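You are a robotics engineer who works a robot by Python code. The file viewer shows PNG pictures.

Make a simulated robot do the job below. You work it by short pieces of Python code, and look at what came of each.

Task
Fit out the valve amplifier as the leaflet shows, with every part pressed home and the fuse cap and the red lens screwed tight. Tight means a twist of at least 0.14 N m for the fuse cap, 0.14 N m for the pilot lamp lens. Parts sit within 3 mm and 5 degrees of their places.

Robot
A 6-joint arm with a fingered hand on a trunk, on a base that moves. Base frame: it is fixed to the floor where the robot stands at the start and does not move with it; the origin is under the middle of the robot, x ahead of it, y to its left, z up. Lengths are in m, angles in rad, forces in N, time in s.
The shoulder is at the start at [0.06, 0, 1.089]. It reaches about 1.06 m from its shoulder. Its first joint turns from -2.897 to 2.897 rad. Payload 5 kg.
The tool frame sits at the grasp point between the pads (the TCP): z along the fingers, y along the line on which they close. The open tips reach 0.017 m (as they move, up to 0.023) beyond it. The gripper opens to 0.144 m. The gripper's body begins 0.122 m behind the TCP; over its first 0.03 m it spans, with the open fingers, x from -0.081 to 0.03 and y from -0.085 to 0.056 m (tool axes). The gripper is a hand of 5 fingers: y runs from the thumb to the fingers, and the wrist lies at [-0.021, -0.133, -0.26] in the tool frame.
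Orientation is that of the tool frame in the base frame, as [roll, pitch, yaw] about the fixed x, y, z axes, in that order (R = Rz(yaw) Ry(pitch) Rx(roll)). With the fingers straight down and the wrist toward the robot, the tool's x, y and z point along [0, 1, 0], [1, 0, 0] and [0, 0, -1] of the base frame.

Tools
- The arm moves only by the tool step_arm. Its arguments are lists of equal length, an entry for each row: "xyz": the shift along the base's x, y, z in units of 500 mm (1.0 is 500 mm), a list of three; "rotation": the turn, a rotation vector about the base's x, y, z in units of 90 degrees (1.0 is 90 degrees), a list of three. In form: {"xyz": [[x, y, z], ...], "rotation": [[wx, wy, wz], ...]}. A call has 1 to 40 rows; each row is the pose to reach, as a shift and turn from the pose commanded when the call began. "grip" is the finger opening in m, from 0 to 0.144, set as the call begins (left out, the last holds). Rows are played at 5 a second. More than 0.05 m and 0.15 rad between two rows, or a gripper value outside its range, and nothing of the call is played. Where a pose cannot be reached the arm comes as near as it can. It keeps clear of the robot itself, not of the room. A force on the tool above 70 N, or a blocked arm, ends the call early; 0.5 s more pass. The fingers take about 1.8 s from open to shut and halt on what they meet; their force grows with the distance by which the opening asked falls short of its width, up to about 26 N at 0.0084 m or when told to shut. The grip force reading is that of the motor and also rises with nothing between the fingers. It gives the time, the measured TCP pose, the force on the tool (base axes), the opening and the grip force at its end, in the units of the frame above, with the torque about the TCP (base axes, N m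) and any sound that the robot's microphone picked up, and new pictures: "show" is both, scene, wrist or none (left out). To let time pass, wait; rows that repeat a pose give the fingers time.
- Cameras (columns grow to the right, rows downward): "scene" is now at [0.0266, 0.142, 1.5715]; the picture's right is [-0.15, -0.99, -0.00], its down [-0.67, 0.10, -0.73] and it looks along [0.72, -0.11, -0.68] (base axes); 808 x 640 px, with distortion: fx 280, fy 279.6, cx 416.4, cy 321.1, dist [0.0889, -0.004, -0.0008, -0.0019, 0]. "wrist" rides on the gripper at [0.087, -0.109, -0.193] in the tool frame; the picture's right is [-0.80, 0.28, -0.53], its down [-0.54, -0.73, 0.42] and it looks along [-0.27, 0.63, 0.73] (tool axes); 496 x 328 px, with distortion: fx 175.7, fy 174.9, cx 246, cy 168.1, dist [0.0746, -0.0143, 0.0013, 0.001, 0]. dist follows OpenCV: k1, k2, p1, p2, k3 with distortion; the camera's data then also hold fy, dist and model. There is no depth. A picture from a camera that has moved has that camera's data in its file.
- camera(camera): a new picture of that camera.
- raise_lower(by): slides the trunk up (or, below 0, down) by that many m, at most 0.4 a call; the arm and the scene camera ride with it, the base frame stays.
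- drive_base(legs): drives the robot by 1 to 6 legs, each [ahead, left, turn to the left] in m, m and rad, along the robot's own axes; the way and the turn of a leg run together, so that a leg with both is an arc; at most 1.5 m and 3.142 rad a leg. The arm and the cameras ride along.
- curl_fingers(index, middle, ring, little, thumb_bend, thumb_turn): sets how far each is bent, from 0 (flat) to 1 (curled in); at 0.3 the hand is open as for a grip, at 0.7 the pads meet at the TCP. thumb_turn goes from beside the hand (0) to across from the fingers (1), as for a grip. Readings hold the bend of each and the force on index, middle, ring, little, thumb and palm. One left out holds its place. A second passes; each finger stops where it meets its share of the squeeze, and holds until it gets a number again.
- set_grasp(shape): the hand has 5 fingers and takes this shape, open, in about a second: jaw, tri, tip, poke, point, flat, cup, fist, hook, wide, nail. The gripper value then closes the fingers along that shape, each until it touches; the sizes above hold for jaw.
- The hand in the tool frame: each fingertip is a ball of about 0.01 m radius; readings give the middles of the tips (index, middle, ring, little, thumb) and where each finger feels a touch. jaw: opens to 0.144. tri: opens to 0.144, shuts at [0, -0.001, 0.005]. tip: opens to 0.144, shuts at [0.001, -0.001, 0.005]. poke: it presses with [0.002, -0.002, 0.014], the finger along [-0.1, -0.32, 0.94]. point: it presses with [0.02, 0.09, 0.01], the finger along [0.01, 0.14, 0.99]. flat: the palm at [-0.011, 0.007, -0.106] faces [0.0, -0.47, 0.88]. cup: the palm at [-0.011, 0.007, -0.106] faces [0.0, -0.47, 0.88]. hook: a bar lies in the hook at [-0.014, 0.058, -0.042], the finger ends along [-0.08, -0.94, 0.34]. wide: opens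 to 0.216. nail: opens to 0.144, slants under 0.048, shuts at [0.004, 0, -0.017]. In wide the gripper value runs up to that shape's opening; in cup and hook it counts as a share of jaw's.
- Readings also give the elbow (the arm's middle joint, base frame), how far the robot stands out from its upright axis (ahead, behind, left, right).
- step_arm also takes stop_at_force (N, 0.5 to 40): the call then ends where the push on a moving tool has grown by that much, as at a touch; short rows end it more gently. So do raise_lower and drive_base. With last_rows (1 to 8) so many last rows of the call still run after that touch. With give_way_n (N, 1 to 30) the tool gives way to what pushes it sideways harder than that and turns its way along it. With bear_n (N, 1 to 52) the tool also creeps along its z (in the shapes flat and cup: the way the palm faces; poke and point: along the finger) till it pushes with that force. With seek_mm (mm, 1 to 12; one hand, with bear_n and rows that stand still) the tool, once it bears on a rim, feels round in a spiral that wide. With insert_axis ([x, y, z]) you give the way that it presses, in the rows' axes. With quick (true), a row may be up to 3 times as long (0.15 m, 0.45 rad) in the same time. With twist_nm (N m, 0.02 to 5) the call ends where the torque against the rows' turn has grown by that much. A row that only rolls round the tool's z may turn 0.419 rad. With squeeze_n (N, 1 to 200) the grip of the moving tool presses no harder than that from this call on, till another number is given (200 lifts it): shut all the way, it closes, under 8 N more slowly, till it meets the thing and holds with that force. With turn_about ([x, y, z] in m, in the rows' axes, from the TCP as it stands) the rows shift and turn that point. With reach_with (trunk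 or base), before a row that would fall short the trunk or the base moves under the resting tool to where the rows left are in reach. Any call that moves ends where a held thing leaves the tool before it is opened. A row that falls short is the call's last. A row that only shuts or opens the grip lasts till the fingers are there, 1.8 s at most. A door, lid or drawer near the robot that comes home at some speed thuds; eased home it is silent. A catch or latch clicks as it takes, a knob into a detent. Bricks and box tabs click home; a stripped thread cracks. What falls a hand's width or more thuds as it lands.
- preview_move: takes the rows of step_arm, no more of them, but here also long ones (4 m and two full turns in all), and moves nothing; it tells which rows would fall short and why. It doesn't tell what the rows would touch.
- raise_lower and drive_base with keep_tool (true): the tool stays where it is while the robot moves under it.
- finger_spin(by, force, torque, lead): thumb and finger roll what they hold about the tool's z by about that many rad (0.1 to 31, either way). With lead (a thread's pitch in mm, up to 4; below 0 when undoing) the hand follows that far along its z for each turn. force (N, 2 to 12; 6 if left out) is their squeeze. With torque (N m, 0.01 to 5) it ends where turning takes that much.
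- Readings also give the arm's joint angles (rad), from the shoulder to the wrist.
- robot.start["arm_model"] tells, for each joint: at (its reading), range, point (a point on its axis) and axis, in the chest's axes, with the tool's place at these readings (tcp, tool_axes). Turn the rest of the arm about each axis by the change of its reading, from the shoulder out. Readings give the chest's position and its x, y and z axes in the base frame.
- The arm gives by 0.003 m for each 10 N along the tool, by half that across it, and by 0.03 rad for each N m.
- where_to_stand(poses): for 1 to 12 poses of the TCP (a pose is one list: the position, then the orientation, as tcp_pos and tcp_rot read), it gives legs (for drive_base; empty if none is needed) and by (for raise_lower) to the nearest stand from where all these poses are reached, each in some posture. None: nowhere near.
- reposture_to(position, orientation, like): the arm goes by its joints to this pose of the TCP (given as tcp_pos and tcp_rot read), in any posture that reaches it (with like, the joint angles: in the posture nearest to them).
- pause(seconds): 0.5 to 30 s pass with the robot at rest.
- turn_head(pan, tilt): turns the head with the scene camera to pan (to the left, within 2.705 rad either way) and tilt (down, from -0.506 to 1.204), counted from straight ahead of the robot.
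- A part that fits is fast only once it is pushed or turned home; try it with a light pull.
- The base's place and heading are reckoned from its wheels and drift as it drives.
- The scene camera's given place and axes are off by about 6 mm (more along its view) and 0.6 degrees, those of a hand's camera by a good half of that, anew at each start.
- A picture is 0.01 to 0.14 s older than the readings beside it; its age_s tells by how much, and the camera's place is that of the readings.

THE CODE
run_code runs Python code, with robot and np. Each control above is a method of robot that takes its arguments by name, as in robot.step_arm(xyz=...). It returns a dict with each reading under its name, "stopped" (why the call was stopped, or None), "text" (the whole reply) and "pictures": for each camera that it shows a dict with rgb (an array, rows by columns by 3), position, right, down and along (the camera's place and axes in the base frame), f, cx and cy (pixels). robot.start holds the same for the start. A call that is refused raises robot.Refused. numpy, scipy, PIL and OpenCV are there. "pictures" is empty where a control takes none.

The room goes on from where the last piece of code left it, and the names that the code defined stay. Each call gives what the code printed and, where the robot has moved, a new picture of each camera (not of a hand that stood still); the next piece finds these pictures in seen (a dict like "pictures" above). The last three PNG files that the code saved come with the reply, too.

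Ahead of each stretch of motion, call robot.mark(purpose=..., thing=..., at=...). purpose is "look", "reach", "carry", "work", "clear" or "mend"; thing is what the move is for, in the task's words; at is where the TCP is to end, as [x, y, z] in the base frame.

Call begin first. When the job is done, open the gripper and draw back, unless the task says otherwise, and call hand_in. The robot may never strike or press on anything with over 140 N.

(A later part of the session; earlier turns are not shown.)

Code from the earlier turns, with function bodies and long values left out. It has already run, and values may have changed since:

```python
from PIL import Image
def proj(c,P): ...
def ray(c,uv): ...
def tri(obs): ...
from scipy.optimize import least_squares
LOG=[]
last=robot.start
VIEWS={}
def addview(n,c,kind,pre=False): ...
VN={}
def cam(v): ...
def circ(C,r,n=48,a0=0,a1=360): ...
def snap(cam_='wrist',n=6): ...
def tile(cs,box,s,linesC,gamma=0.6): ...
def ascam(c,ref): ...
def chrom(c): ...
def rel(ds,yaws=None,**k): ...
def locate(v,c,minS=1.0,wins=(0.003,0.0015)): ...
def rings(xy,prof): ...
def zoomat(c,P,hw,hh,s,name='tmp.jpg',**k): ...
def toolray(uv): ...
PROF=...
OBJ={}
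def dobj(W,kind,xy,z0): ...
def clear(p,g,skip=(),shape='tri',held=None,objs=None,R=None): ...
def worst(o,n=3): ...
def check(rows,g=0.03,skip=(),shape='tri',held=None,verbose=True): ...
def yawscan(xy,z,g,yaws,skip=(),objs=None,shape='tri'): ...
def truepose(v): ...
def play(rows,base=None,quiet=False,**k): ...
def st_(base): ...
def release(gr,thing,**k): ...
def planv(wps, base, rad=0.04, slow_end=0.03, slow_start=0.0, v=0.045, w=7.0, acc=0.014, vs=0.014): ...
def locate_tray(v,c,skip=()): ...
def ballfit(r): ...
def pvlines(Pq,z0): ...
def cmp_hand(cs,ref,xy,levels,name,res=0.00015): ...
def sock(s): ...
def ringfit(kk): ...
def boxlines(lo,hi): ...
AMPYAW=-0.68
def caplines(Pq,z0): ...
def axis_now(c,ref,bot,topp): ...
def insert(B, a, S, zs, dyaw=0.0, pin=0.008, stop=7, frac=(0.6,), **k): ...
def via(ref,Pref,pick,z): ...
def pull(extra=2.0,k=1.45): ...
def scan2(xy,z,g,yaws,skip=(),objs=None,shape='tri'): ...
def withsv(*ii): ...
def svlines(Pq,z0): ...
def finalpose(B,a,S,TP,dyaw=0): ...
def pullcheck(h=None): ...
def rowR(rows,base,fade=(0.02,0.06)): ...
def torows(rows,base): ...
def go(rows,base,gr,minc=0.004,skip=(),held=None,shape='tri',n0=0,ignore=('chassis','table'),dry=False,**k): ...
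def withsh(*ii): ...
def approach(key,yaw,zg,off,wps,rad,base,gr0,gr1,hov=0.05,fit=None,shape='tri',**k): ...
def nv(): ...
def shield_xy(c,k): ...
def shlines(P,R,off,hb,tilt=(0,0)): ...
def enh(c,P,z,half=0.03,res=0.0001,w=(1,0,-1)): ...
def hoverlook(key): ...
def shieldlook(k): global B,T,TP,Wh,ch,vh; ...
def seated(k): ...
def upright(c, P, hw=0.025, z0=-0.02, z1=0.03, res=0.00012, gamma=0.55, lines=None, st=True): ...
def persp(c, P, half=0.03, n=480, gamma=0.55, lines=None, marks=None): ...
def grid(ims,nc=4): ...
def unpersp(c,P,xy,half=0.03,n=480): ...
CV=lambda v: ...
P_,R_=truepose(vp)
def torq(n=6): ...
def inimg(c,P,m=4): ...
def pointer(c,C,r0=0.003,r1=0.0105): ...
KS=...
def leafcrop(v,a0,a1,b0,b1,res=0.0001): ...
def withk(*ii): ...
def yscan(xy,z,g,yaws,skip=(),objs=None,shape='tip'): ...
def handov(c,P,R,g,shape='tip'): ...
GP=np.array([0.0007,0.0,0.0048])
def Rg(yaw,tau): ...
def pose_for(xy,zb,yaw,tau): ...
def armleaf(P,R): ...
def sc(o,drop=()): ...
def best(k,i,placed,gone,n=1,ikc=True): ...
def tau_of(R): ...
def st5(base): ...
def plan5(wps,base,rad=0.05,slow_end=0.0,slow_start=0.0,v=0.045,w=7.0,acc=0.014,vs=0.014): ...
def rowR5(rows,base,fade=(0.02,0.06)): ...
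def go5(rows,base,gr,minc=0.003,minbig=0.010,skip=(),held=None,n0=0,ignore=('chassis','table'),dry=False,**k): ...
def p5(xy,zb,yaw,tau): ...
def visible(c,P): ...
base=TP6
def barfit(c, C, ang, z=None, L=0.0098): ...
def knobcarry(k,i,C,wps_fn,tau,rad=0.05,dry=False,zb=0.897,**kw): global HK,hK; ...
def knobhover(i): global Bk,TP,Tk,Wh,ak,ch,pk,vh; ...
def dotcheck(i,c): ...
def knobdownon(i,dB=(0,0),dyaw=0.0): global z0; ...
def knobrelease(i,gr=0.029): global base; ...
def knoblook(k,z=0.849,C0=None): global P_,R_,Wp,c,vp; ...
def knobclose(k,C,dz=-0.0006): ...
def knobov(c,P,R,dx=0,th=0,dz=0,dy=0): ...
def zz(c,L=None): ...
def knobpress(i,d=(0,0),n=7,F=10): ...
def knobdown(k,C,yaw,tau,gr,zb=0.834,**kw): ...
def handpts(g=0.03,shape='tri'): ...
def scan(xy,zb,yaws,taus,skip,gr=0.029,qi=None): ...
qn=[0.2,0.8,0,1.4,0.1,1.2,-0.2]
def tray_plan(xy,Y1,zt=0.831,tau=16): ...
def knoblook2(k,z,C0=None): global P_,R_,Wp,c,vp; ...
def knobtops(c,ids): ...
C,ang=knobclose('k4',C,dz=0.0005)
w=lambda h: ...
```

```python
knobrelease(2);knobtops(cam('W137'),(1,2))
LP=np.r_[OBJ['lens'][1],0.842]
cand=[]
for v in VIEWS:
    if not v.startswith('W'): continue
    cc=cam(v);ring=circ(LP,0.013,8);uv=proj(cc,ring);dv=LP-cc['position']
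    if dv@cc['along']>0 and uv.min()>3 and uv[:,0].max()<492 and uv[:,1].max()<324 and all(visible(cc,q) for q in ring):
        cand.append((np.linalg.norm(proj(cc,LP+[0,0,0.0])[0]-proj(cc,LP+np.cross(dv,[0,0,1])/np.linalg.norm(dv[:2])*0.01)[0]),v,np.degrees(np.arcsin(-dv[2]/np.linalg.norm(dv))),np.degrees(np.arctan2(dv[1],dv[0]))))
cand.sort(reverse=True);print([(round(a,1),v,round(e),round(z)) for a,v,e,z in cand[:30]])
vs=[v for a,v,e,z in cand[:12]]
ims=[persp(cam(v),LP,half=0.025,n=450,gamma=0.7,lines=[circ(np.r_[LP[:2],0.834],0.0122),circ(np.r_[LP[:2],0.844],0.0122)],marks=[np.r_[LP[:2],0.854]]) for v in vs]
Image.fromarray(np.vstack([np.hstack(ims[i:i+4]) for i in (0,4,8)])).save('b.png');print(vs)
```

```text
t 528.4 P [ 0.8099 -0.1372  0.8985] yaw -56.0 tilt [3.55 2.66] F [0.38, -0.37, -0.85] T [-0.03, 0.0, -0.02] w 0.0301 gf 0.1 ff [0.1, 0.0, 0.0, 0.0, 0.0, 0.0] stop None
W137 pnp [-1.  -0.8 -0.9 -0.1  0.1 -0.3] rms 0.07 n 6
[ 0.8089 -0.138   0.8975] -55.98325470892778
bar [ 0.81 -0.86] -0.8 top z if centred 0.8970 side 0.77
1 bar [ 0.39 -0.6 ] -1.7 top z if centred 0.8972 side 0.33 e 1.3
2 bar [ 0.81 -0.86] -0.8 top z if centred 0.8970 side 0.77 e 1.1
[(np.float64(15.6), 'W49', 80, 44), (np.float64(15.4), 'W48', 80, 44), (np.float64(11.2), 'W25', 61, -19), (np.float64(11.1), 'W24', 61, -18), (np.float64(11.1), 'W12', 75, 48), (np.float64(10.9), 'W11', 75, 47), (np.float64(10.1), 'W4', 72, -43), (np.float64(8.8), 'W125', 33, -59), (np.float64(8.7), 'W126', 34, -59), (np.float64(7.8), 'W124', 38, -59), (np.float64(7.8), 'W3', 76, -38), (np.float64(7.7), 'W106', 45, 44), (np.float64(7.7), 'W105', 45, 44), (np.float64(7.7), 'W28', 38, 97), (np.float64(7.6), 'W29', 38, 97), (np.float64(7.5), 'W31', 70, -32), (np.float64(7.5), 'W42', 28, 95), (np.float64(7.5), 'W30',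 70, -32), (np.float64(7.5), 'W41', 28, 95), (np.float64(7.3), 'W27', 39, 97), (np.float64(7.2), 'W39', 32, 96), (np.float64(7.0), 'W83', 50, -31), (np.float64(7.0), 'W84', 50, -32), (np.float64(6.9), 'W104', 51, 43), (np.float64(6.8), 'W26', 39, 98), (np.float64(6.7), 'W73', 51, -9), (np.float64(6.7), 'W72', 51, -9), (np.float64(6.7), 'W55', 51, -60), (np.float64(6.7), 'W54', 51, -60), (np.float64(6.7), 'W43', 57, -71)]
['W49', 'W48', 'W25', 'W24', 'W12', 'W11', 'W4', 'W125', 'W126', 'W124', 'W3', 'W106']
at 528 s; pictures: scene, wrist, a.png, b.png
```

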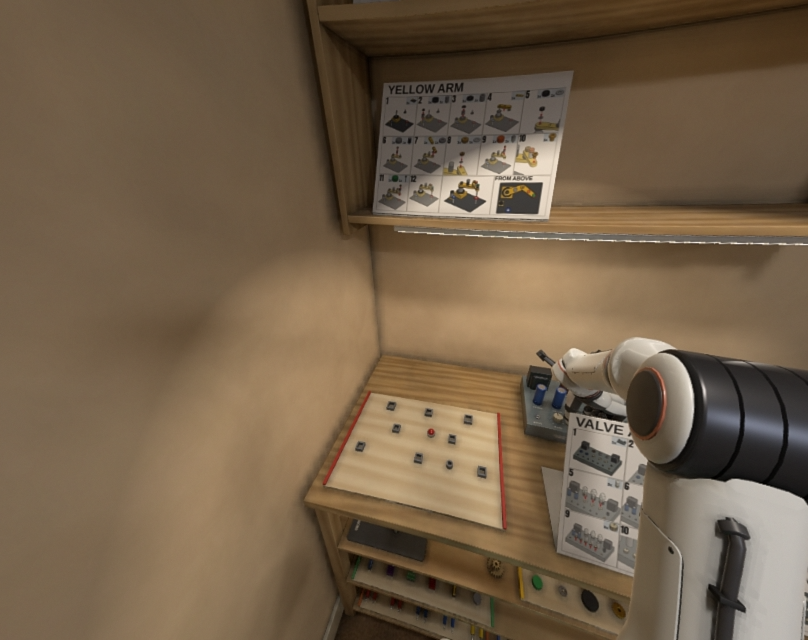

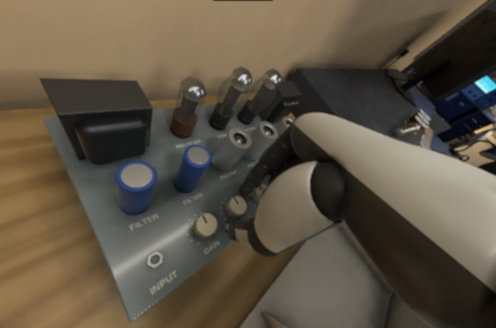

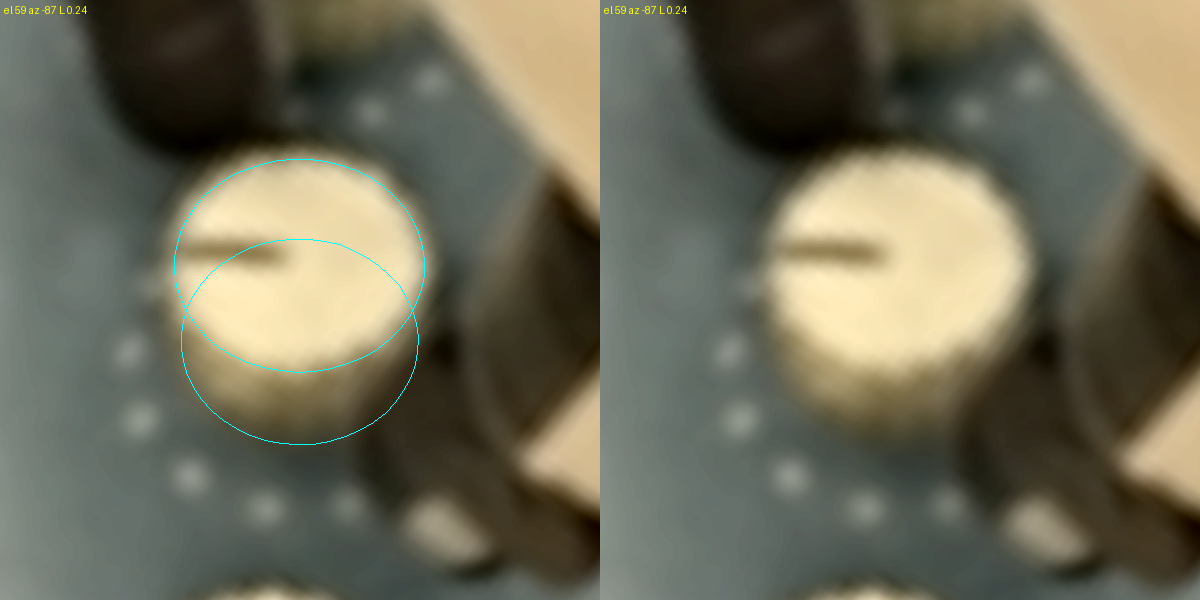

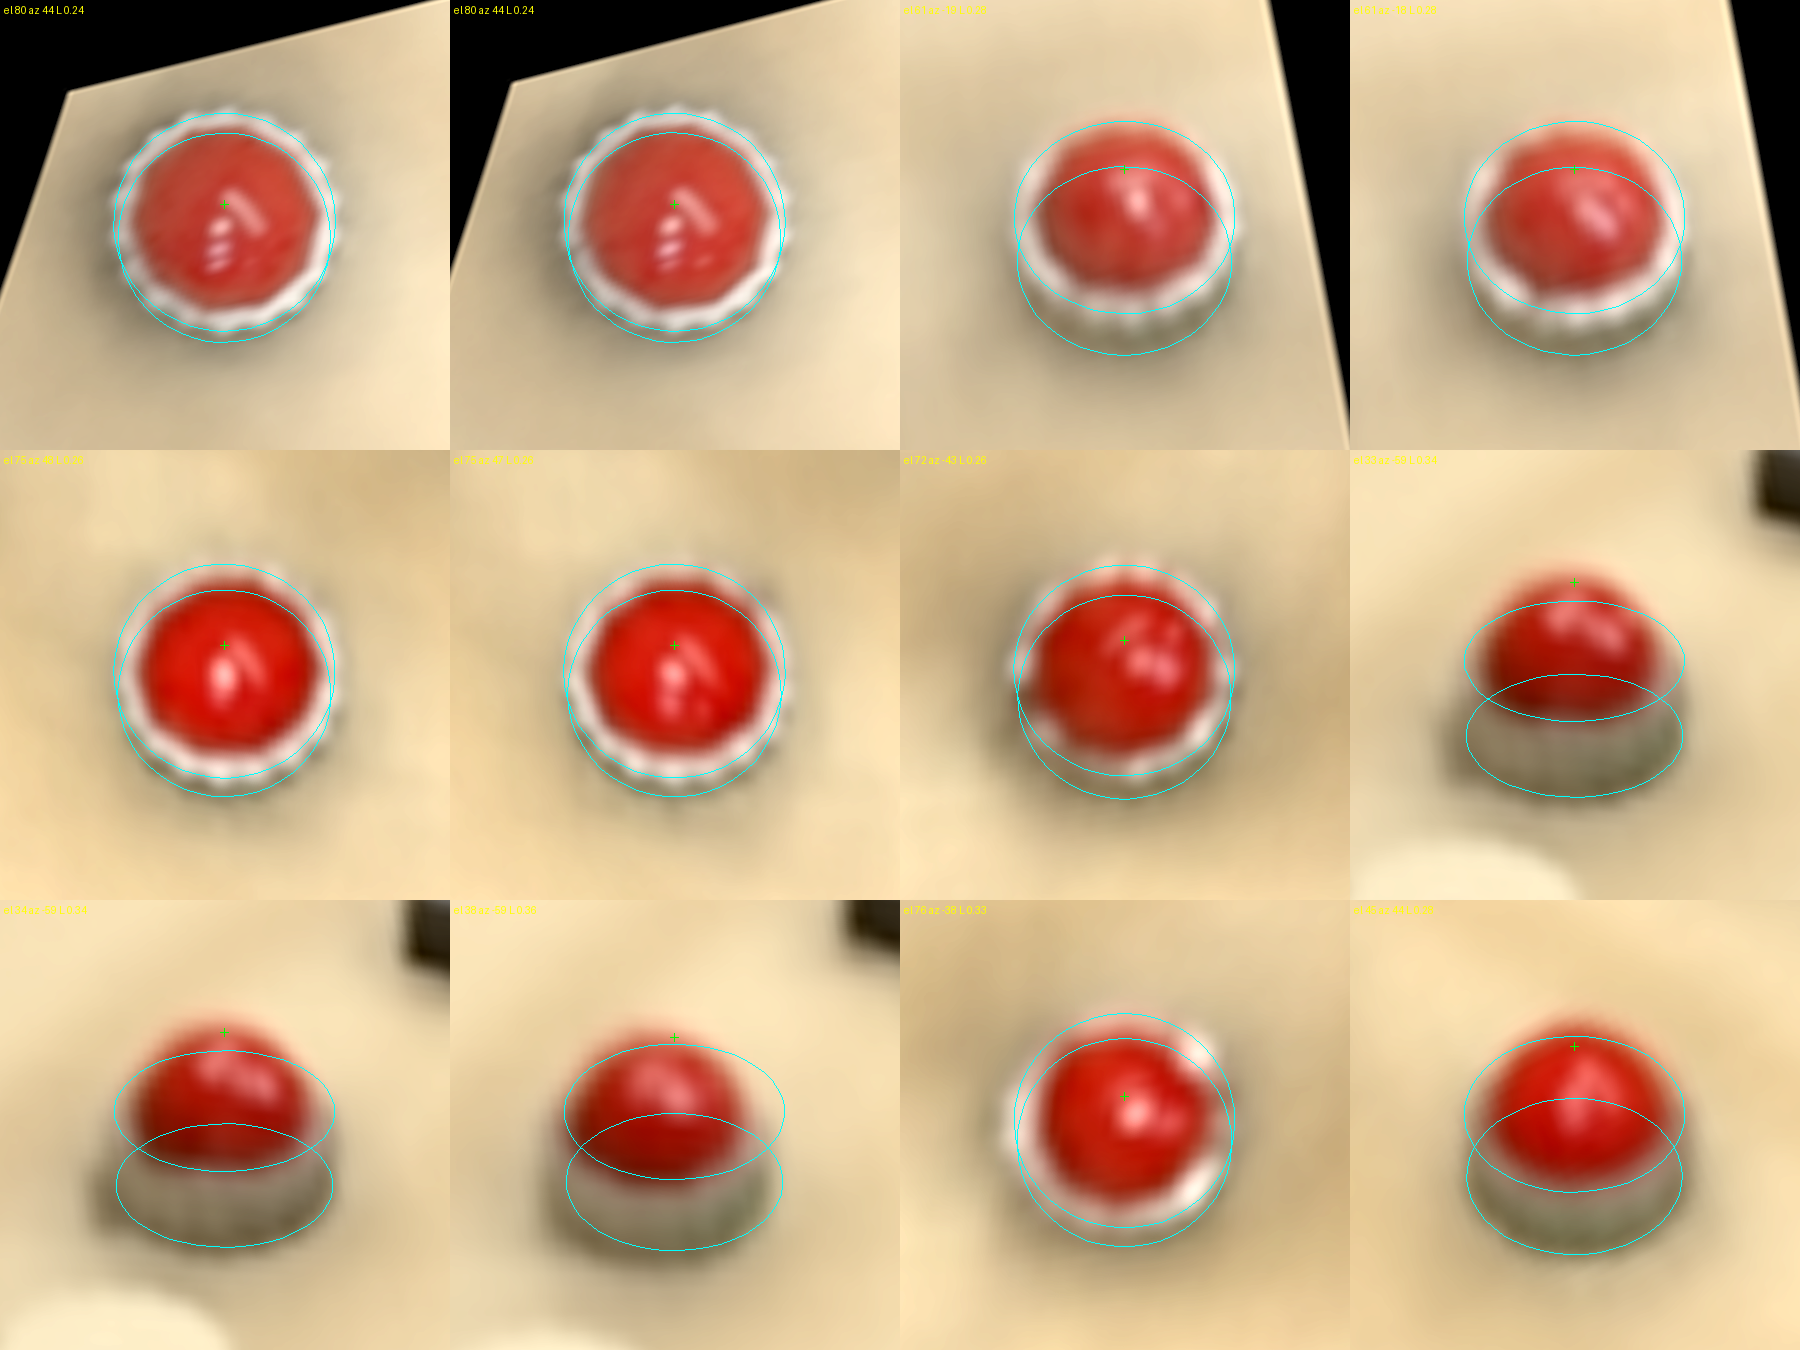

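```python
def cands(LP,rr=0.013):
    cand=[]
    for v in VIEWS:
        if not v.startswith('W'): continue
        cc=cam(v);ring=circ(LP,rr,8);uv=proj(cc,ring);dv=LP-cc['position']
        if dv@cc['along']>0 and uv.min()>3 and uv[:,0].max()<492 and uv[:,1].max()<324 and all(visible(cc,q) for q in ring):
            cand.append((round(float(np.linalg.norm(proj(cc,LP)[0]-proj(cc,LP+np.cross(dv,[0,0,1])/np.linalg.norm(dv[:2])*0.01)[0])),1),v,round(np.degrees(np.arcsin(-dv[2]/np.linalg.norm(dv)))),round(np.degrees(np.arctan2(dv[1],dv[0])))))
    cand.sort(reverse=True);return cand
vs=['W42','W41','W39','W28','W115','W116','W105','W84']
ims=[persp(cam(v),LP,half=0.025,n=450,gamma=0.7,lines=[circ(np.r_[LP[:2],0.834],0.0125),circ(np.r_[LP[:2],0.843],0.0125)],marks=[np.r_[LP[:2],0.854]]) for v in vs]
Image.fromarray(np.vstack([np.hstack(ims[i:i+4]) for i in (0,4)])).save('a.png')
LH=np.array([0.803,-0.345,0.882]);cl=cands(LH,0.008);print(cl)
vs=[v for a,v,e,z in cl[:12]]
ims=[persp(cam(v),LH,half=0.02,n=450,gamma=0.7,lines=[circ(np.r_[LH[:2],0.8766],0.007),circ(np.r_[LH[:2],0.8855],0.007)]) for v in vs]
Image.fromarray(np.vstack([np.hstack(ims[i:i+4]) for i in (0,4,8)])).save('b.png');print(vs)
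```

```text
[]
Traceback (most recent call last):
  File "code224", line 15, in <module>
    Image.fromarray(np.vstack([np.hstack(ims[i:i+4]) for i in (0,4,8)])).save('b.png');print(vs)
                               ~~~~~~~~~^^^^^^^^^^^^
ValueError: need at least one array to concatenate
at 528 s; pictures: a.png
```

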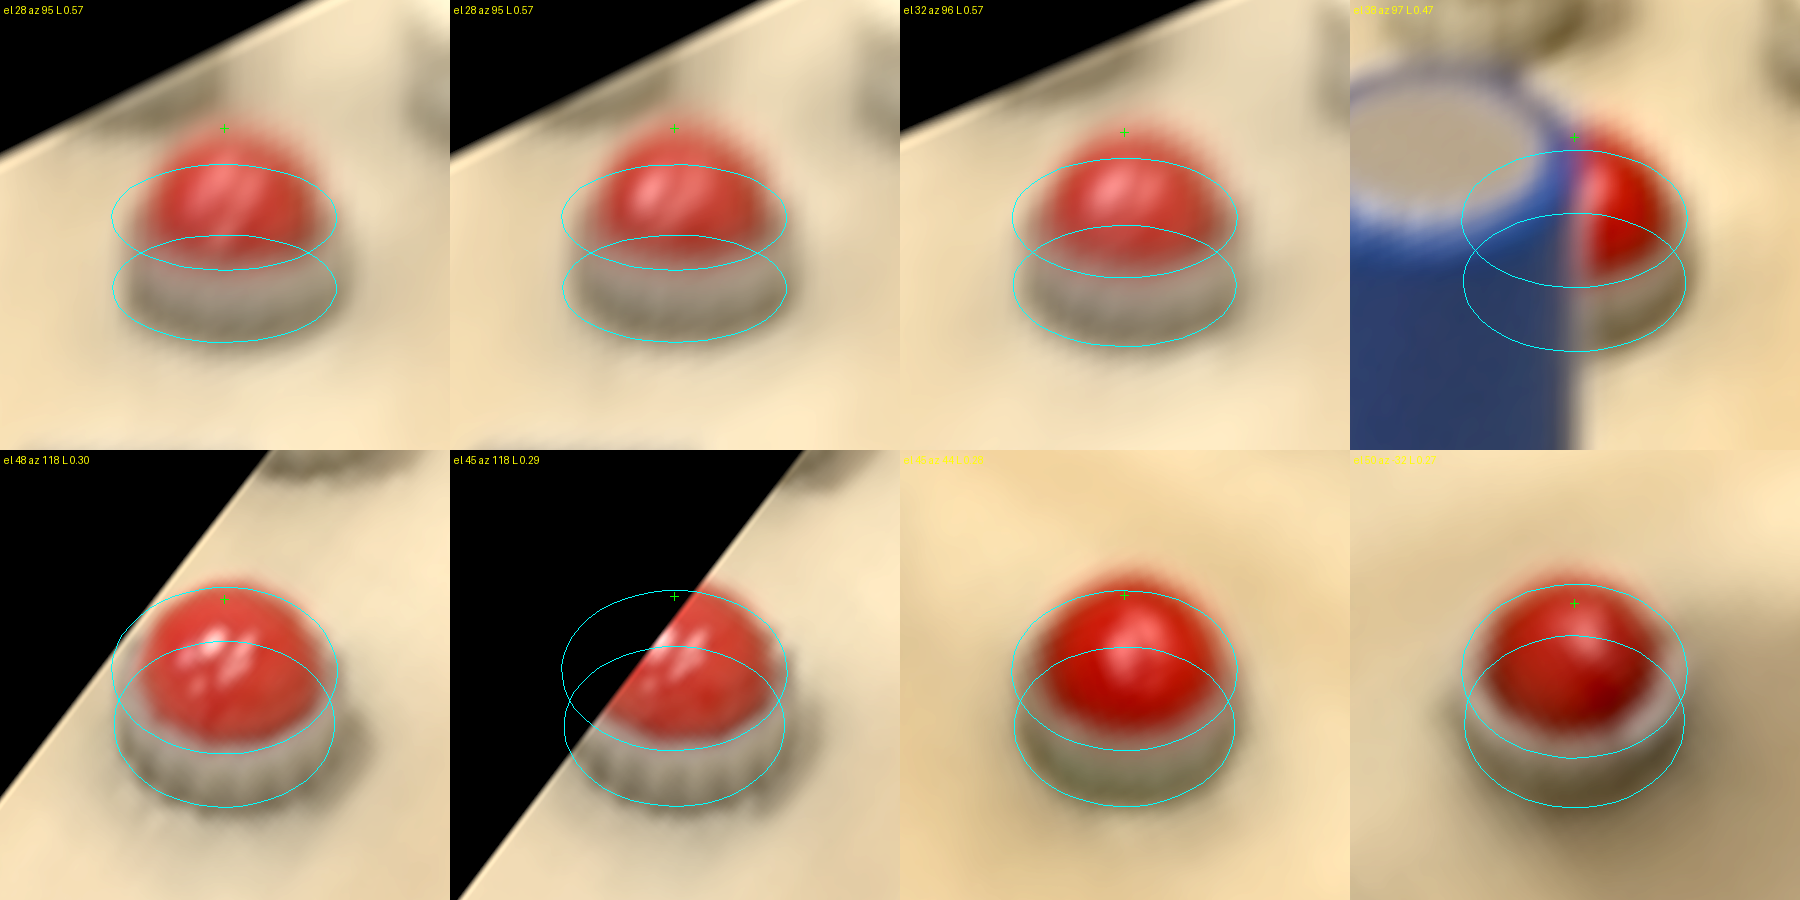

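```python
cl=[]
for v in VIEWS:
    if not v.startswith('W'): continue
    cc=cam(v);ring=circ(LH,0.008,8);uv=proj(cc,ring);dv=LH-cc['position']
    if dv@cc['along']>0 and uv.min()>3 and uv[:,0].max()<492 and uv[:,1].max()<324 and np.linalg.norm(dv)<0.42:
        u=proj(cc,LH+[0,0,0.003])[0].round().astype(int);px=cc['rgb'][u[1],u[0]].astype(float)
        if px[0]>1.9*px[2] and px[0]>1.15*px[1]: cl.append((round(float(np.linalg.norm(dv)),2),v,round(np.degrees(np.arcsin(-dv[2]/np.linalg.norm(dv)))),round(np.degrees(np.arctan2(dv[1],dv[0]))),v in VN))
cl.sort();print(cl)
```

```text
[(0.25, 'W114', 69, -5, True), (0.26, 'W76', 56, -116, True), (0.26, 'W77', 56, -116, True), (0.26, 'W78', 56, -116, True), (0.27, 'W75', 56, -116, True), (0.27, 'W79', 56, -116, True), (0.27, 'W86', 56, -118, True), (0.27, 'W87', 56, -117, True), (0.27, 'W88', 56, -117, True), (0.28, 'W81', 58, -116, True), (0.29, 'W100', 46, -132, True), (0.29, 'W101', 46, -131, True), (0.29, 'W102', 46, -132, True), (0.29, 'W103', 46, -132, True), (0.29, 'W80', 59, -116, True), (0.29, 'W99', 47, -131, True), (0.3, 'W74', 60, -118, True), (0.3, 'W85', 60, -119, True), (0.3, 'W98', 48, -131, True), (0.32, 'W108', 41, -123, True), (0.32, 'W109', 40, -123, True), (0.32, 'W110', 40, -123, True), (0.33, 'W107', 42, -124, True), (0.35, 'W63', 44, -95, True), (0.35, 'W64', 45, -95, True), (0.35, 'W65', 45, -95, True), (0.41, 'W62', 52, -95, True)]
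at 528 s; pictures: none, as the robot has not moved
```

```python
vs=['W114','W76','W79','W87','W81','W74','W100','W103','W98','W108','W63','W62']
ims=[persp(cam(v),LH,half=0.02,n=450,gamma=0.7,lines=[circ(np.r_[LH[:2],0.8766],0.007),circ(np.r_[LH[:2],0.8855],0.007)]) for v in vs]
Image.fromarray(np.vstack([np.hstack(ims[i:i+4]) for i in (0,4,8)])).save('b.png')
```

```text
at 528 s; pictures: b.png
```

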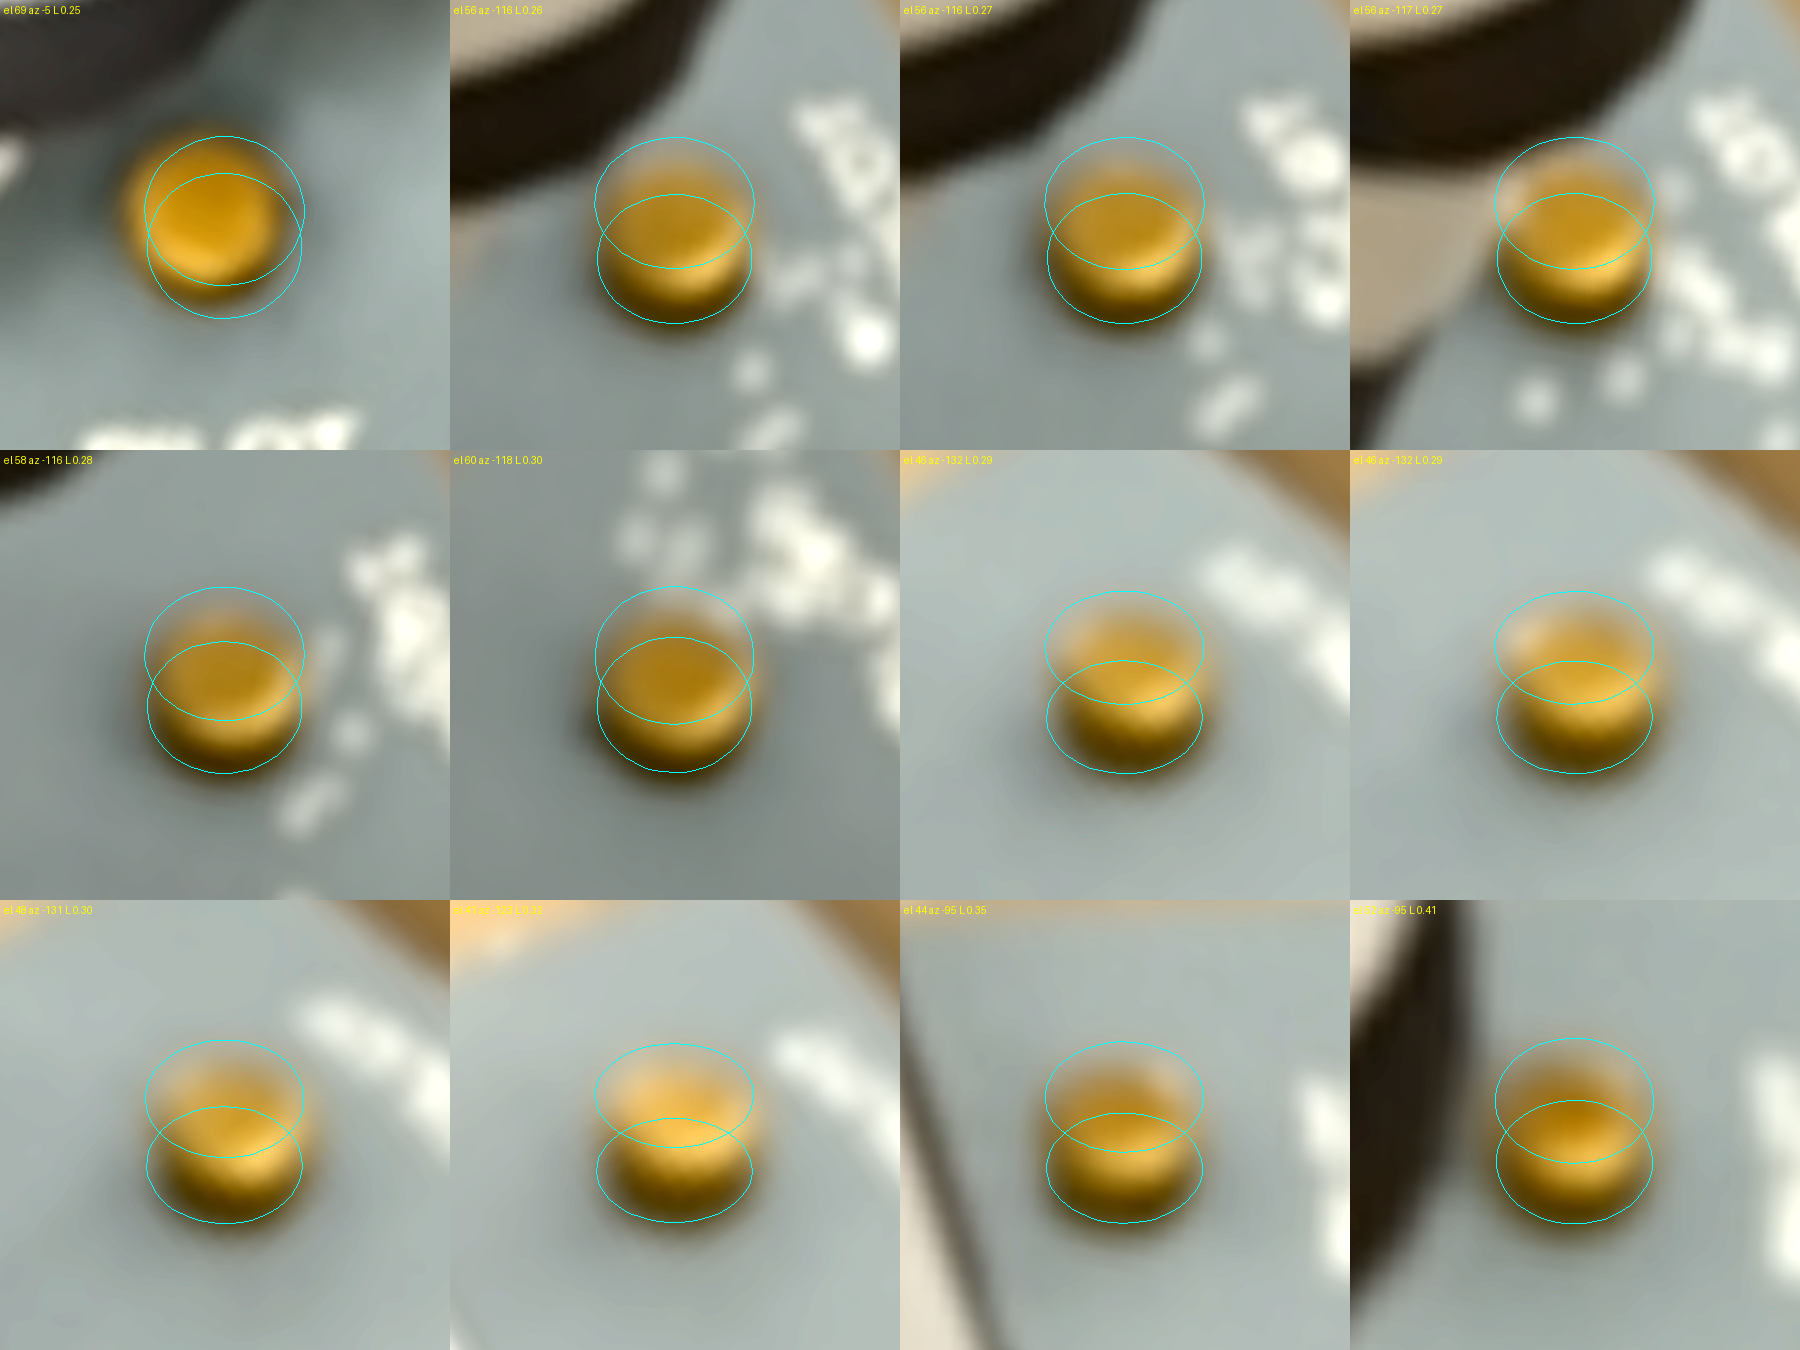

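```python
def brass(cc,P0):
    uv0=proj(cc,P0)[0];x0,y0=uv0.round().astype(int);n=13
    pa=cc['f32'][y0-n:y0+n+1,x0-n:x0+n+1].astype(float);ch_=(pa[...,0]-pa[...,2])/(pa.sum(2)+10)
    gy,gx=np.mgrid[y0-n:y0+n+1,x0-n:x0+n+1];uv=np.c_[gx.ravel(),gy.ravel()].astype(float)
    dv=P0-cc['position'];L=np.linalg.norm(dv);dv/=L
    D=np.array([ray(cc,p) for p in uv]);rho=(np.linalg.norm(np.cross(D,dv),axis=1)*L).reshape(ch_.shape)
    bg=np.median(ch_[(rho>0.0105)&(rho<0.013)]);fg=np.median(ch_[rho<0.004])
    wt=np.clip(((ch_-bg)/(fg-bg)-0.25)/0.5,0,1)*(rho<0.0105)
    m=(D*wt.ravel()[:,None]).sum(0);m/=np.linalg.norm(m)
    return proj(cc,cc['position']+m*L)[0]
P0=np.array([0.8035,-0.3435,0.8805])
vs=[c_[1] for c_ in cl if c_[1] not in ('W86','W87','W88')]
for it in range(2):
    obs=[(cam(v),brass(cam(v),P0)) for v in vs];obs+= [obs[0]]*5
    P0,res=tri(obs)
print(P0,[(v,r_.tolist()) for v,r_ in zip(vs,res)])
vs=['W114','W76','W79','W81','W100','W108','W63','W62'];LH=P0.copy();hl=2*(P0[2]-0.8766)
ims=[persp(cam(v),LH,half=0.015,n=450,gamma=0.7,lines=[circ(np.r_[LH[:2],0.8766],0.007),circ(np.r_[LH[:2],0.8766+hl],0.007)]) for v in vs]
Image.fromarray(np.vstack([np.hstack(ims[i:i+4]) for i in (0,4)])).save('b.png')
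ca,sa=np.cos(np.radians(AMPYAW)),np.sin(np.radians(AMPYAW));d=LH[:2]-KS[5];print('in amp axes from K5',d[0]*ca+d[1]*sa,-d[0]*sa+d[1]*ca)
```

```text
[ 0.8038 -0.3431  0.8813] [('W114', [-0.2, -0.1]), ('W76', [-0.0, 0.1]), ('W77', [0.1, -0.0]), ('W78', [0.0, 0.1]), ('W75', [0.1, 0.0]), ('W79', [0.0, 0.1]), ('W81', [-0.0, -0.0]), ('W100', [-0.0, -0.1]), ('W101', [-0.0, -0.1]), ('W102', [-0.1, -0.1]), ('W103', [-0.1, -0.1]), ('W80', [0.1, 0.1]), ('W99', [-0.0, -0.1]), ('W74', [0.1, 0.0]), ('W85', [0.1, 0.0]), ('W98', [-0.1, -0.1]), ('W108', [-0.1, -0.0]), ('W109', [-0.2, 0.0]), ('W110', [-0.1, -0.0]), ('W107', [-0.1, 0.1]), ('W63', [0.1, -0.2]), ('W64', [0.0, -0.2]), ('W65', [-0.1, -0.0]), ('W62', [-0.0, -0.1])]
in amp axes from K5 -0.0037950240512955712 -0.06209352781678091
at 528 s; pictures: b.png
```

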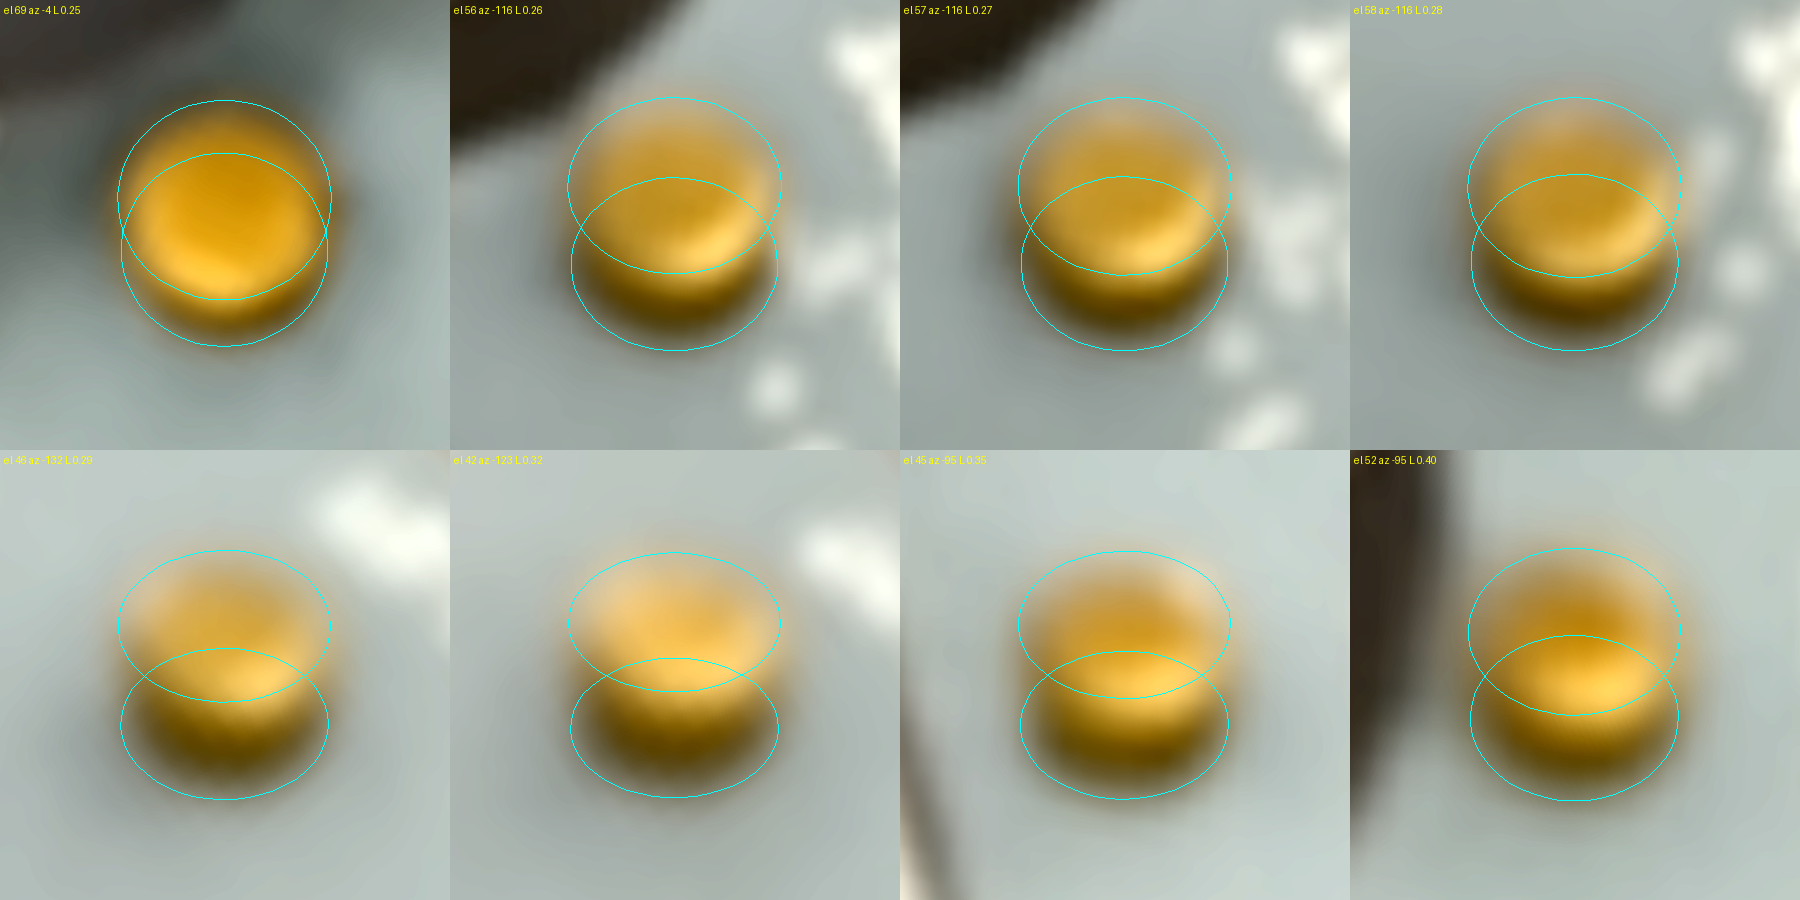

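```python
LH=np.array([0.8038,-0.3432]);OBJ['lh']=('lh',LH.copy(),0.8766)
PROF['lens']=[(0,0.0127),(0.009,0.0127),(0.0091,0.0105),(0.015,0.0085),(0.020,0.002)]
print('holder');scan(LH,0.8766,[-50,-60,-70,-80,-90,-100,-110,-120,-130],[0],('lh',),gr=0.032,qi=qn)
print('pick');scan(LP,0.834,[-40,-50,-60,-70],[0],('lens',),gr=0.034,qi=[-0.5,0.6,0,1.7,-1.1,1.1,1.7])
for i,L in enumerate(LOG):
    if 'roll' in L.get('text',''):
        t=L['text'];print(i,L['time_s'],L['tcp_pos'],L['tcp_rot'],L['force'],L['wrist_torque'],L['width'],L['fingertips'][0],L['fingertips'][4]);print('   ',[l for l in t.split('\n') if 'roll' in l or 'stop' in l])
```

```text
holder
  yaw -50 tau 0 [('fh', 12), ('leaf', 19), ('K5', 21), ('leaf_arm', 24)] e 0.0000 [ 0.45  0.6   0.    1.6  -0.77  0.49  0.83]
  yaw -60 tau 0 [('K5', 15), ('fh', 20), ('leaf_arm', 31), ('leaf', 32)] e 0.0000 [ 0.41  0.62  0.    1.56 -0.92  0.64  1.05]
  yaw -70 tau 0 [('K5', 10), ('fh', 27), ('leaf_arm', 41), ('leaf', 48)] e 0.0000 [ 0.38  0.65  0.    1.51 -1.    0.79  1.19]
  yaw -80 tau 0 [('K5', 6), ('fh', 33), ('K4', 48), ('leaf_arm', 49)] e 0.0000 [ 0.35  0.69  0.    1.43 -1.04  0.96  1.29]
  yaw -90 tau 0 [('K5', 4), ('fh', 37), ('S3', 45), ('K4', 46)] e 0.0000 [ 0.33  0.75  0.    1.34 -1.07  1.14  1.35]
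  yaw -100 tau 0 [('K5', 4), ('fh', 35), ('S3', 37), ('K4', 47)] e 0.0000 [ 0.32  0.81  0.    1.23 -1.09  1.32  1.4 ]
  yaw -110 tau 0 [('K5', 6), ('S3', 29), ('fh', 31), ('K4', 49)] e 0.0000 [ 0.31  0.89  0.    1.1  -1.12  1.5   1.43]
  yaw -120 tau 0 [('K5', 10), ('S3', 23), ('fh', 25), ('K4', 52)] e 0.0000 [ 0.31  0.97  0.    0.95 -1.15  1.7   1.43]
  yaw -130 tau 0 [('K5', 15), ('S3', 19), ('fh', 19), ('leaf_arm', 41)] e 0.0000 [ 0.31  1.08  0.    0.76 -1.21  1.92  1.41]
pick
  yaw -40 tau 0 [('st_cap2', 26), ('st_sv2', 32), ('st_rect', 36), ('st_pv2', 54)] e 0.0000 [-0.7   0.55  0.    1.81 -1.15  1.03  1.73]
  yaw -50 tau 0 [('st_cap2', 20), ('st_sv2', 37), ('st_rect', 42), ('st_cap1', 51)] e 0.0000 [-0.71  0.6   0.    1.72 -1.12  1.18  1.77]
  yaw -60 tau 0 [('st_cap2', 14), ('st_sv2', 42), ('st_cap1', 46), ('st_rect', 47)] e 0.0000 [-0.71  0.65  0.    1.63 -1.09  1.32  1.8 ]
  yaw -70 tau 0 [('st_cap2', 9), ('st_cap1', 42), ('st_sv2', 48), ('st_rect', 52)] e 0.0000 [-0.71  0.7   0.    1.54 -1.06  1.47  1.83]
112 314.4 [0.8562, -0.3457, 0.9122] [3.129, 0.003, 0.529] [-0.6, 0.1, -0.5] [-0.04, -0.01, 0.02] 0.028 [0.0103, 0.0232, 0.005] [-0.0107, -0.0242, 0.0042]
    ['fingers rolled: 9.023']
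113 381.2 [0.8567, -0.3448, 0.9092] [3.131, -0.022, 0.0] [-0.4, 0.4, -1.0] [-0.01, 0.03, 0.01] 0.0346 [0.0, 0.0272, 0.006] [-0.0008, -0.0281, 0.0036]
    ['fingers rolled: 8.814']
at 528 s; pictures: none, as the robot has not moved
```

```python
def domefit(c,C,ax=(0,0,1.),Rd=0.0103,Hd=0.0112,show=False):
    # C: middle of the ring's top. Fits the red dome's outline, leaving out pixels darkened by the fingers
    C=np.array(C,float);ax=np.array(ax,float);uv0=proj(c,C+ax*0.004)[0];n=15;x0,y0=uv0.round().astype(int)
    gy,gx=np.mgrid[y0-n:y0+n+1,x0-n:x0+n+1];uv=np.c_[gx.ravel(),gy.ravel()]
    uv=uv[(uv[:,0]>=0)&(uv[:,1]>=0)&(uv[:,0]<496)&(uv[:,1]<328)]
    px=c['f32'][uv[:,1],uv[:,0]].astype(float);red=(px[:,0]-px[:,1])/(px[:,0]+px[:,1]+10)
    e1=np.cross(ax,[1,0,0]);e1/=np.linalg.norm(e1);e2=np.cross(ax,e1)
    th=np.linspace(0,2*np.pi,48,endpoint=False);ph=np.linspace(0,np.pi/2,12)
    S=np.array([Rd*np.cos(p)*(np.cos(t)*e1+np.sin(t)*e2)+Hd*np.sin(p)*ax for p in ph for t in th])
    from scipy.spatial import ConvexHull
    def sd(Cc):
        h=ConvexHull(proj(c,Cc+S));return (uv@h.equations[:,:2].T+h.equations[:,2]).max(1)
    Cc=C.copy()
    for it in range(3):
        d=sd(Cc);fg=np.percentile(red[d<-1.5],60);bg=np.median(red[(d>2)&(d<4)]);Rin=np.median(px[d<-1.5,0])
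        m=(np.abs(d)<2.5)&(px[:,0]>0.6*Rin)
        def f(x):
            dd=sd(Cc+(x[0]*e1+x[1]*e2)*0.001)[m]-x[2];return (bg+(fg-bg)/(1+np.exp(dd/0.6))-red[m])/(fg-bg)
        s=least_squares(lambda x:np.r_[f(x),0.5*x[2]],[0,0,0],loss='soft_l1',f_scale=0.1,diff_step=None,x_scale=0.3);Cc=Cc+(s.x[0]*e1+s.x[1]*e2)*0.001
    return Cc,s.x[2],np.std(s.fun)
LC=np.r_[LP[:2],0.843]
for v in ['W49','W25','W12','W4','W125','W126','W106','W105','W84','W115','W42','W73','W55','W131']:
    try:
        Cc,dr,e=domefit(cam(v),LC);print(v,np.round((Cc-LC)[:2]*1000,1),'%.2f %.2f'%(dr,e),v in VN)
    except Exception as ex: print(v,ex)
YL=-55
g=p5(LP,0.834,YL,0);hh=g+[0,0,0.035,0,0];b5=st5(base)
wps=[[b5[0],b5[1],0.97,b5[3],b5[4]],[0.79,0.03,1.0,-56,2],[hh[0]+0.01,hh[1]-0.03,0.96,YL,0],[hh[0],hh[1],0.92,YL,0],hh]
rows=plan5(wps,base,rad=0.05,slow_start=0.012,slow_end=0.01)
Q=go5(rows,base,0.029,skip=('K2',),dry=True)
```

```text
W49 [0.3 0.2] -0.91 0.08 True
W25 [ 0.6 -0.4] -0.87 0.06 True
W12 [ 0.6 -0.1] -0.91 0.04 True
W4 [ 0.5 -0.2] -0.69 0.06 True
W125 [-0.1  1.2] -0.71 0.06 True
W126 [-0.2  1. ] -0.72 0.05 True
W106 [ 0.1 -0.5] -0.62 0.04 True
W105 [ 0.1 -0.9] -0.55 0.04 True
W84 [0.4 0.1] -0.82 0.06 True
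W115 [ 1.2 -0.9] -0.65 0.05 False
W42 [ 1.  -2.1] -0.42 0.06 True
W73 [ 0.3 -0.2] -0.63 0.04 True
W55 [0.7 0.2] -0.74 0.05 True
W131 [-0.7 -2.5] -1.10 0.16 False
rows 16 ikerr 0.0000 [('K3', 8, 0), ('K1', 9, 0), ('S1', 11, 0), ('lens', 24, 15), ('leaf', 28, 0)] big [('leaf', 28), ('leaf_arm', 36)] min|q6| 0.66 dq [0.08 0.06 0.   0.03 0.03 0.09 0.07] qend [-0.71  0.56  0.    1.68 -1.1   1.3   1.71]
at 528 s; pictures: none, as the robot has not moved
```

```python
vs=['W49','W25','W12','W4','W125','W126','W106','W105','W84','W73','W55']
best=None
for Rd,Hd,z in ((0.0095,0.0095,0.843),(0.0095,0.0105,0.843),(0.0095,0.0105,0.842),(0.0096,0.0088,0.843),(0.0096,0.0098,0.8425)):
    o=[domefit(cam(v),np.r_[LP[:2],z],Rd=Rd,Hd=Hd) for v in vs];X=np.array([a[0][:2] for a in o])
    print(Rd,Hd,z,X.mean(0),np.round(X.std(0)*1000,2),'dr %.2f e %.3f'%(np.mean([a[1] for a in o]),np.mean([a[2] for a in o])))
robot.mark(purpose='reach',thing='red lens',at=g[:3].tolist())
r=go5(rows,base,0.029,skip=('K2',))
Wp=snap(n=10);vp=nv();addview(vp,Wp,'w');c=cam(vp);P_,R_=truepose(vp)
Cc,dr,e=domefit(c,LC,Rd=0.0095,Hd=0.0098);print(vp,P_,Cc,dr,e)
Image.fromarray(persp(c,Cc,half=0.03,n=600,gamma=0.7,lines=[circ(Cc,0.0125),circ(Cc-[0,0,0.009],0.0125)])).save('a.png')
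```

```text
0.0095 0.0095 0.843 [0.6975 0.2747] [0.21 0.29] dr -0.08 e 0.054
0.0095 0.0105 0.843 [0.6973 0.2748] [0.26 0.47] dr -0.16 e 0.051
0.0095 0.0105 0.842 [0.6978 0.2746] [0.24 0.36] dr -0.13 e 0.052
0.0096 0.0088 0.843 [0.6976 0.2747] [0.2  0.22] dr -0.10 e 0.058
0.0096 0.0098 0.8425 [0.6977 0.2746] [0.21 0.25] dr -0.16 e 0.053
rows 16 ikerr 0.0000 [('K3', 8, 0), ('K1', 9, 0), ('S1', 11, 0), ('lens', 24, 15), ('leaf', 28, 0)] big [('leaf', 28), ('leaf_arm', 36)] min|q6| 0.66 dq [0.08 0.06 0.   0.03 0.03 0.09 0.07] qend [-0.71  0.56  0.    1.68 -1.1   1.3   1.71]
t 532.2 P [0.6975 0.277  0.8829] yaw -55.0 tilt [-0.   -0.53] F [0.2, 0.0, -0.5] T [0.01, 0.02, -0.03] w 0.0306 gf 0.0 ff [0.1, 0.0, 0.0, 0.0, 0.0, 0.0] stop None
   aim [  0.6964   0.2744   0.8838 -55.       0.    ] err [ 1.1  2.6 -0.9]
W138 [0.6975 0.277  0.8829] [0.6989 0.2771 0.843 ] -0.2116980907325473 0.08657546146063182
at 532 s; pictures: scene, wrist, a.png
```

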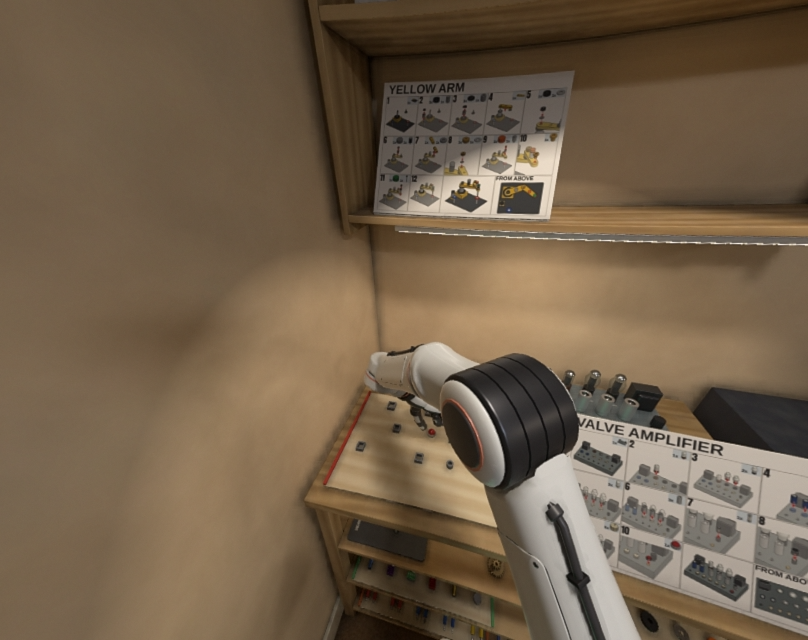

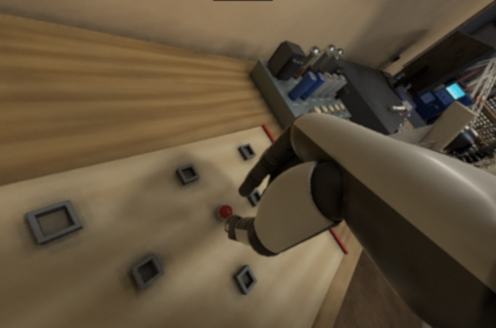

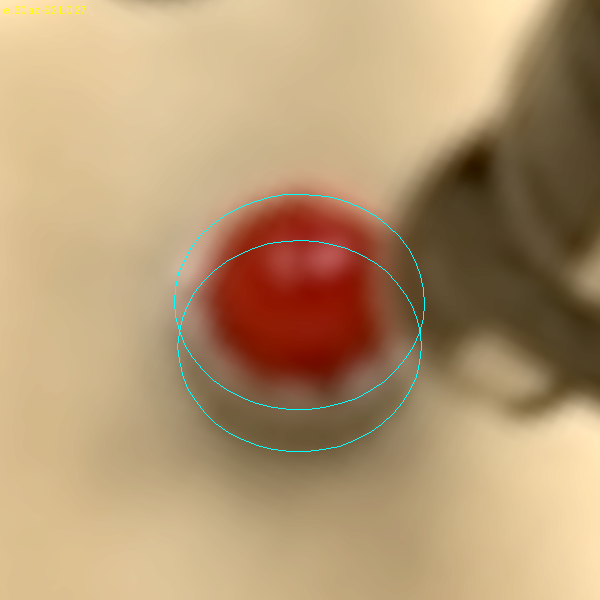

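```python
DK=dict(Rd=0.0095,Hd=0.0092)
Cc,dr,e=domefit(c,Cc,**DK);print(Cc)
gt=p5(Cc,0.834,YL,0);s0=st5((P_,R_))
zs=[0.006,0.012,0.018,0.023,0.027,0.030,0.032,0.0335,0.035,0.0365,0.038]
rows=np.array([np.r_[s0[:2]+(gt[:2]-s0[:2])*min(1,z/0.02),s0[2]-z,YL,0] for z in zs])
r=go5(rows,(P_,R_),0.034,skip=('lens',),grip=0.034,stop_at_force=1.8)
print(r['fingertips'],r.get('touch'))
def lenslook(C0,z=0.843):
    global Wp,vp,c,P_,R_
    Wp=snap(n=12);vp=nv();addview(vp,Wp,'w');c=cam(vp);P_,R_=truepose(vp)
    Cc,dr,e=domefit(c,np.r_[C0[:2],z],**DK);print(vp,P_,'lens',Cc,'dr %.2f e %.2f'%(dr,e),'off pinch',np.round(R_.T@(Cc-P_)-GP,4))
    Image.fromarray(np.hstack([persp(c,Cc,half=0.03,n=600,gamma=0.7,lines=[circ(Cc,0.0125),circ(Cc-[0,0,0.009],0.0125)]),persp(c,Cc,half=0.03,n=600,gamma=0.7)])).save('a.png');return Cc
Cc=lenslook(Cc)
```

```text
[0.6989 0.277  0.843 ]
rows 11 ikerr 0.0000 [('st_cap2', 18, 10), ('st_sv2', 40, 10), ('st_rect', 42, 10), ('st_cap1', 44, 10), ('st_pv2', 51, 10)] big [] min|q6| 1.24 dq [0.01 0.01 0.   0.   0.   0.02 0.01] qend [-0.71  0.63  0.    1.67 -1.1   1.24  1.78]
t 535.2 P [0.6968 0.2756 0.8464] yaw -55.1 tilt [0.28 0.02] F [1.1, 1.5, 0.4] T [-0.04, 0.01, 0.01] w 0.0346 gf 0.0 ff [0.6, 0.1, 0.1, 0.0, 0.0, 0.1] stop stopped in row 11: the force on the tool changed by as much as was asked; the commanded pose now lies on the row's line, as far along as the tool got
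    {'stopped in row 11': "the force on the tool changed by as much as was asked; the commanded pose now lies on the row's line, as far along as the tool got"}
   aim [  0.6983   0.2766   0.8449 -55.       0.    ] err [-1.5 -1.1  1.4]
[[-0.0005, 0.0266, 0.0059], [-0.0133, -0.0043, -0.0671], [-0.0348, -0.0099, -0.0793], [-0.0511, -0.0117, -0.0883], [-0.0002, -0.028, 0.0037]] [[0.0035, 0.0293, 0.0176], None, None, None, None]
W139 [0.6968 0.2756 0.8464] lens [0.6986 0.276  0.843 ] dr 0.20 e 0.09 off pinch [ 0.001   0.0006 -0.0014]
at 535 s; pictures: scene, wrist, a.png
```

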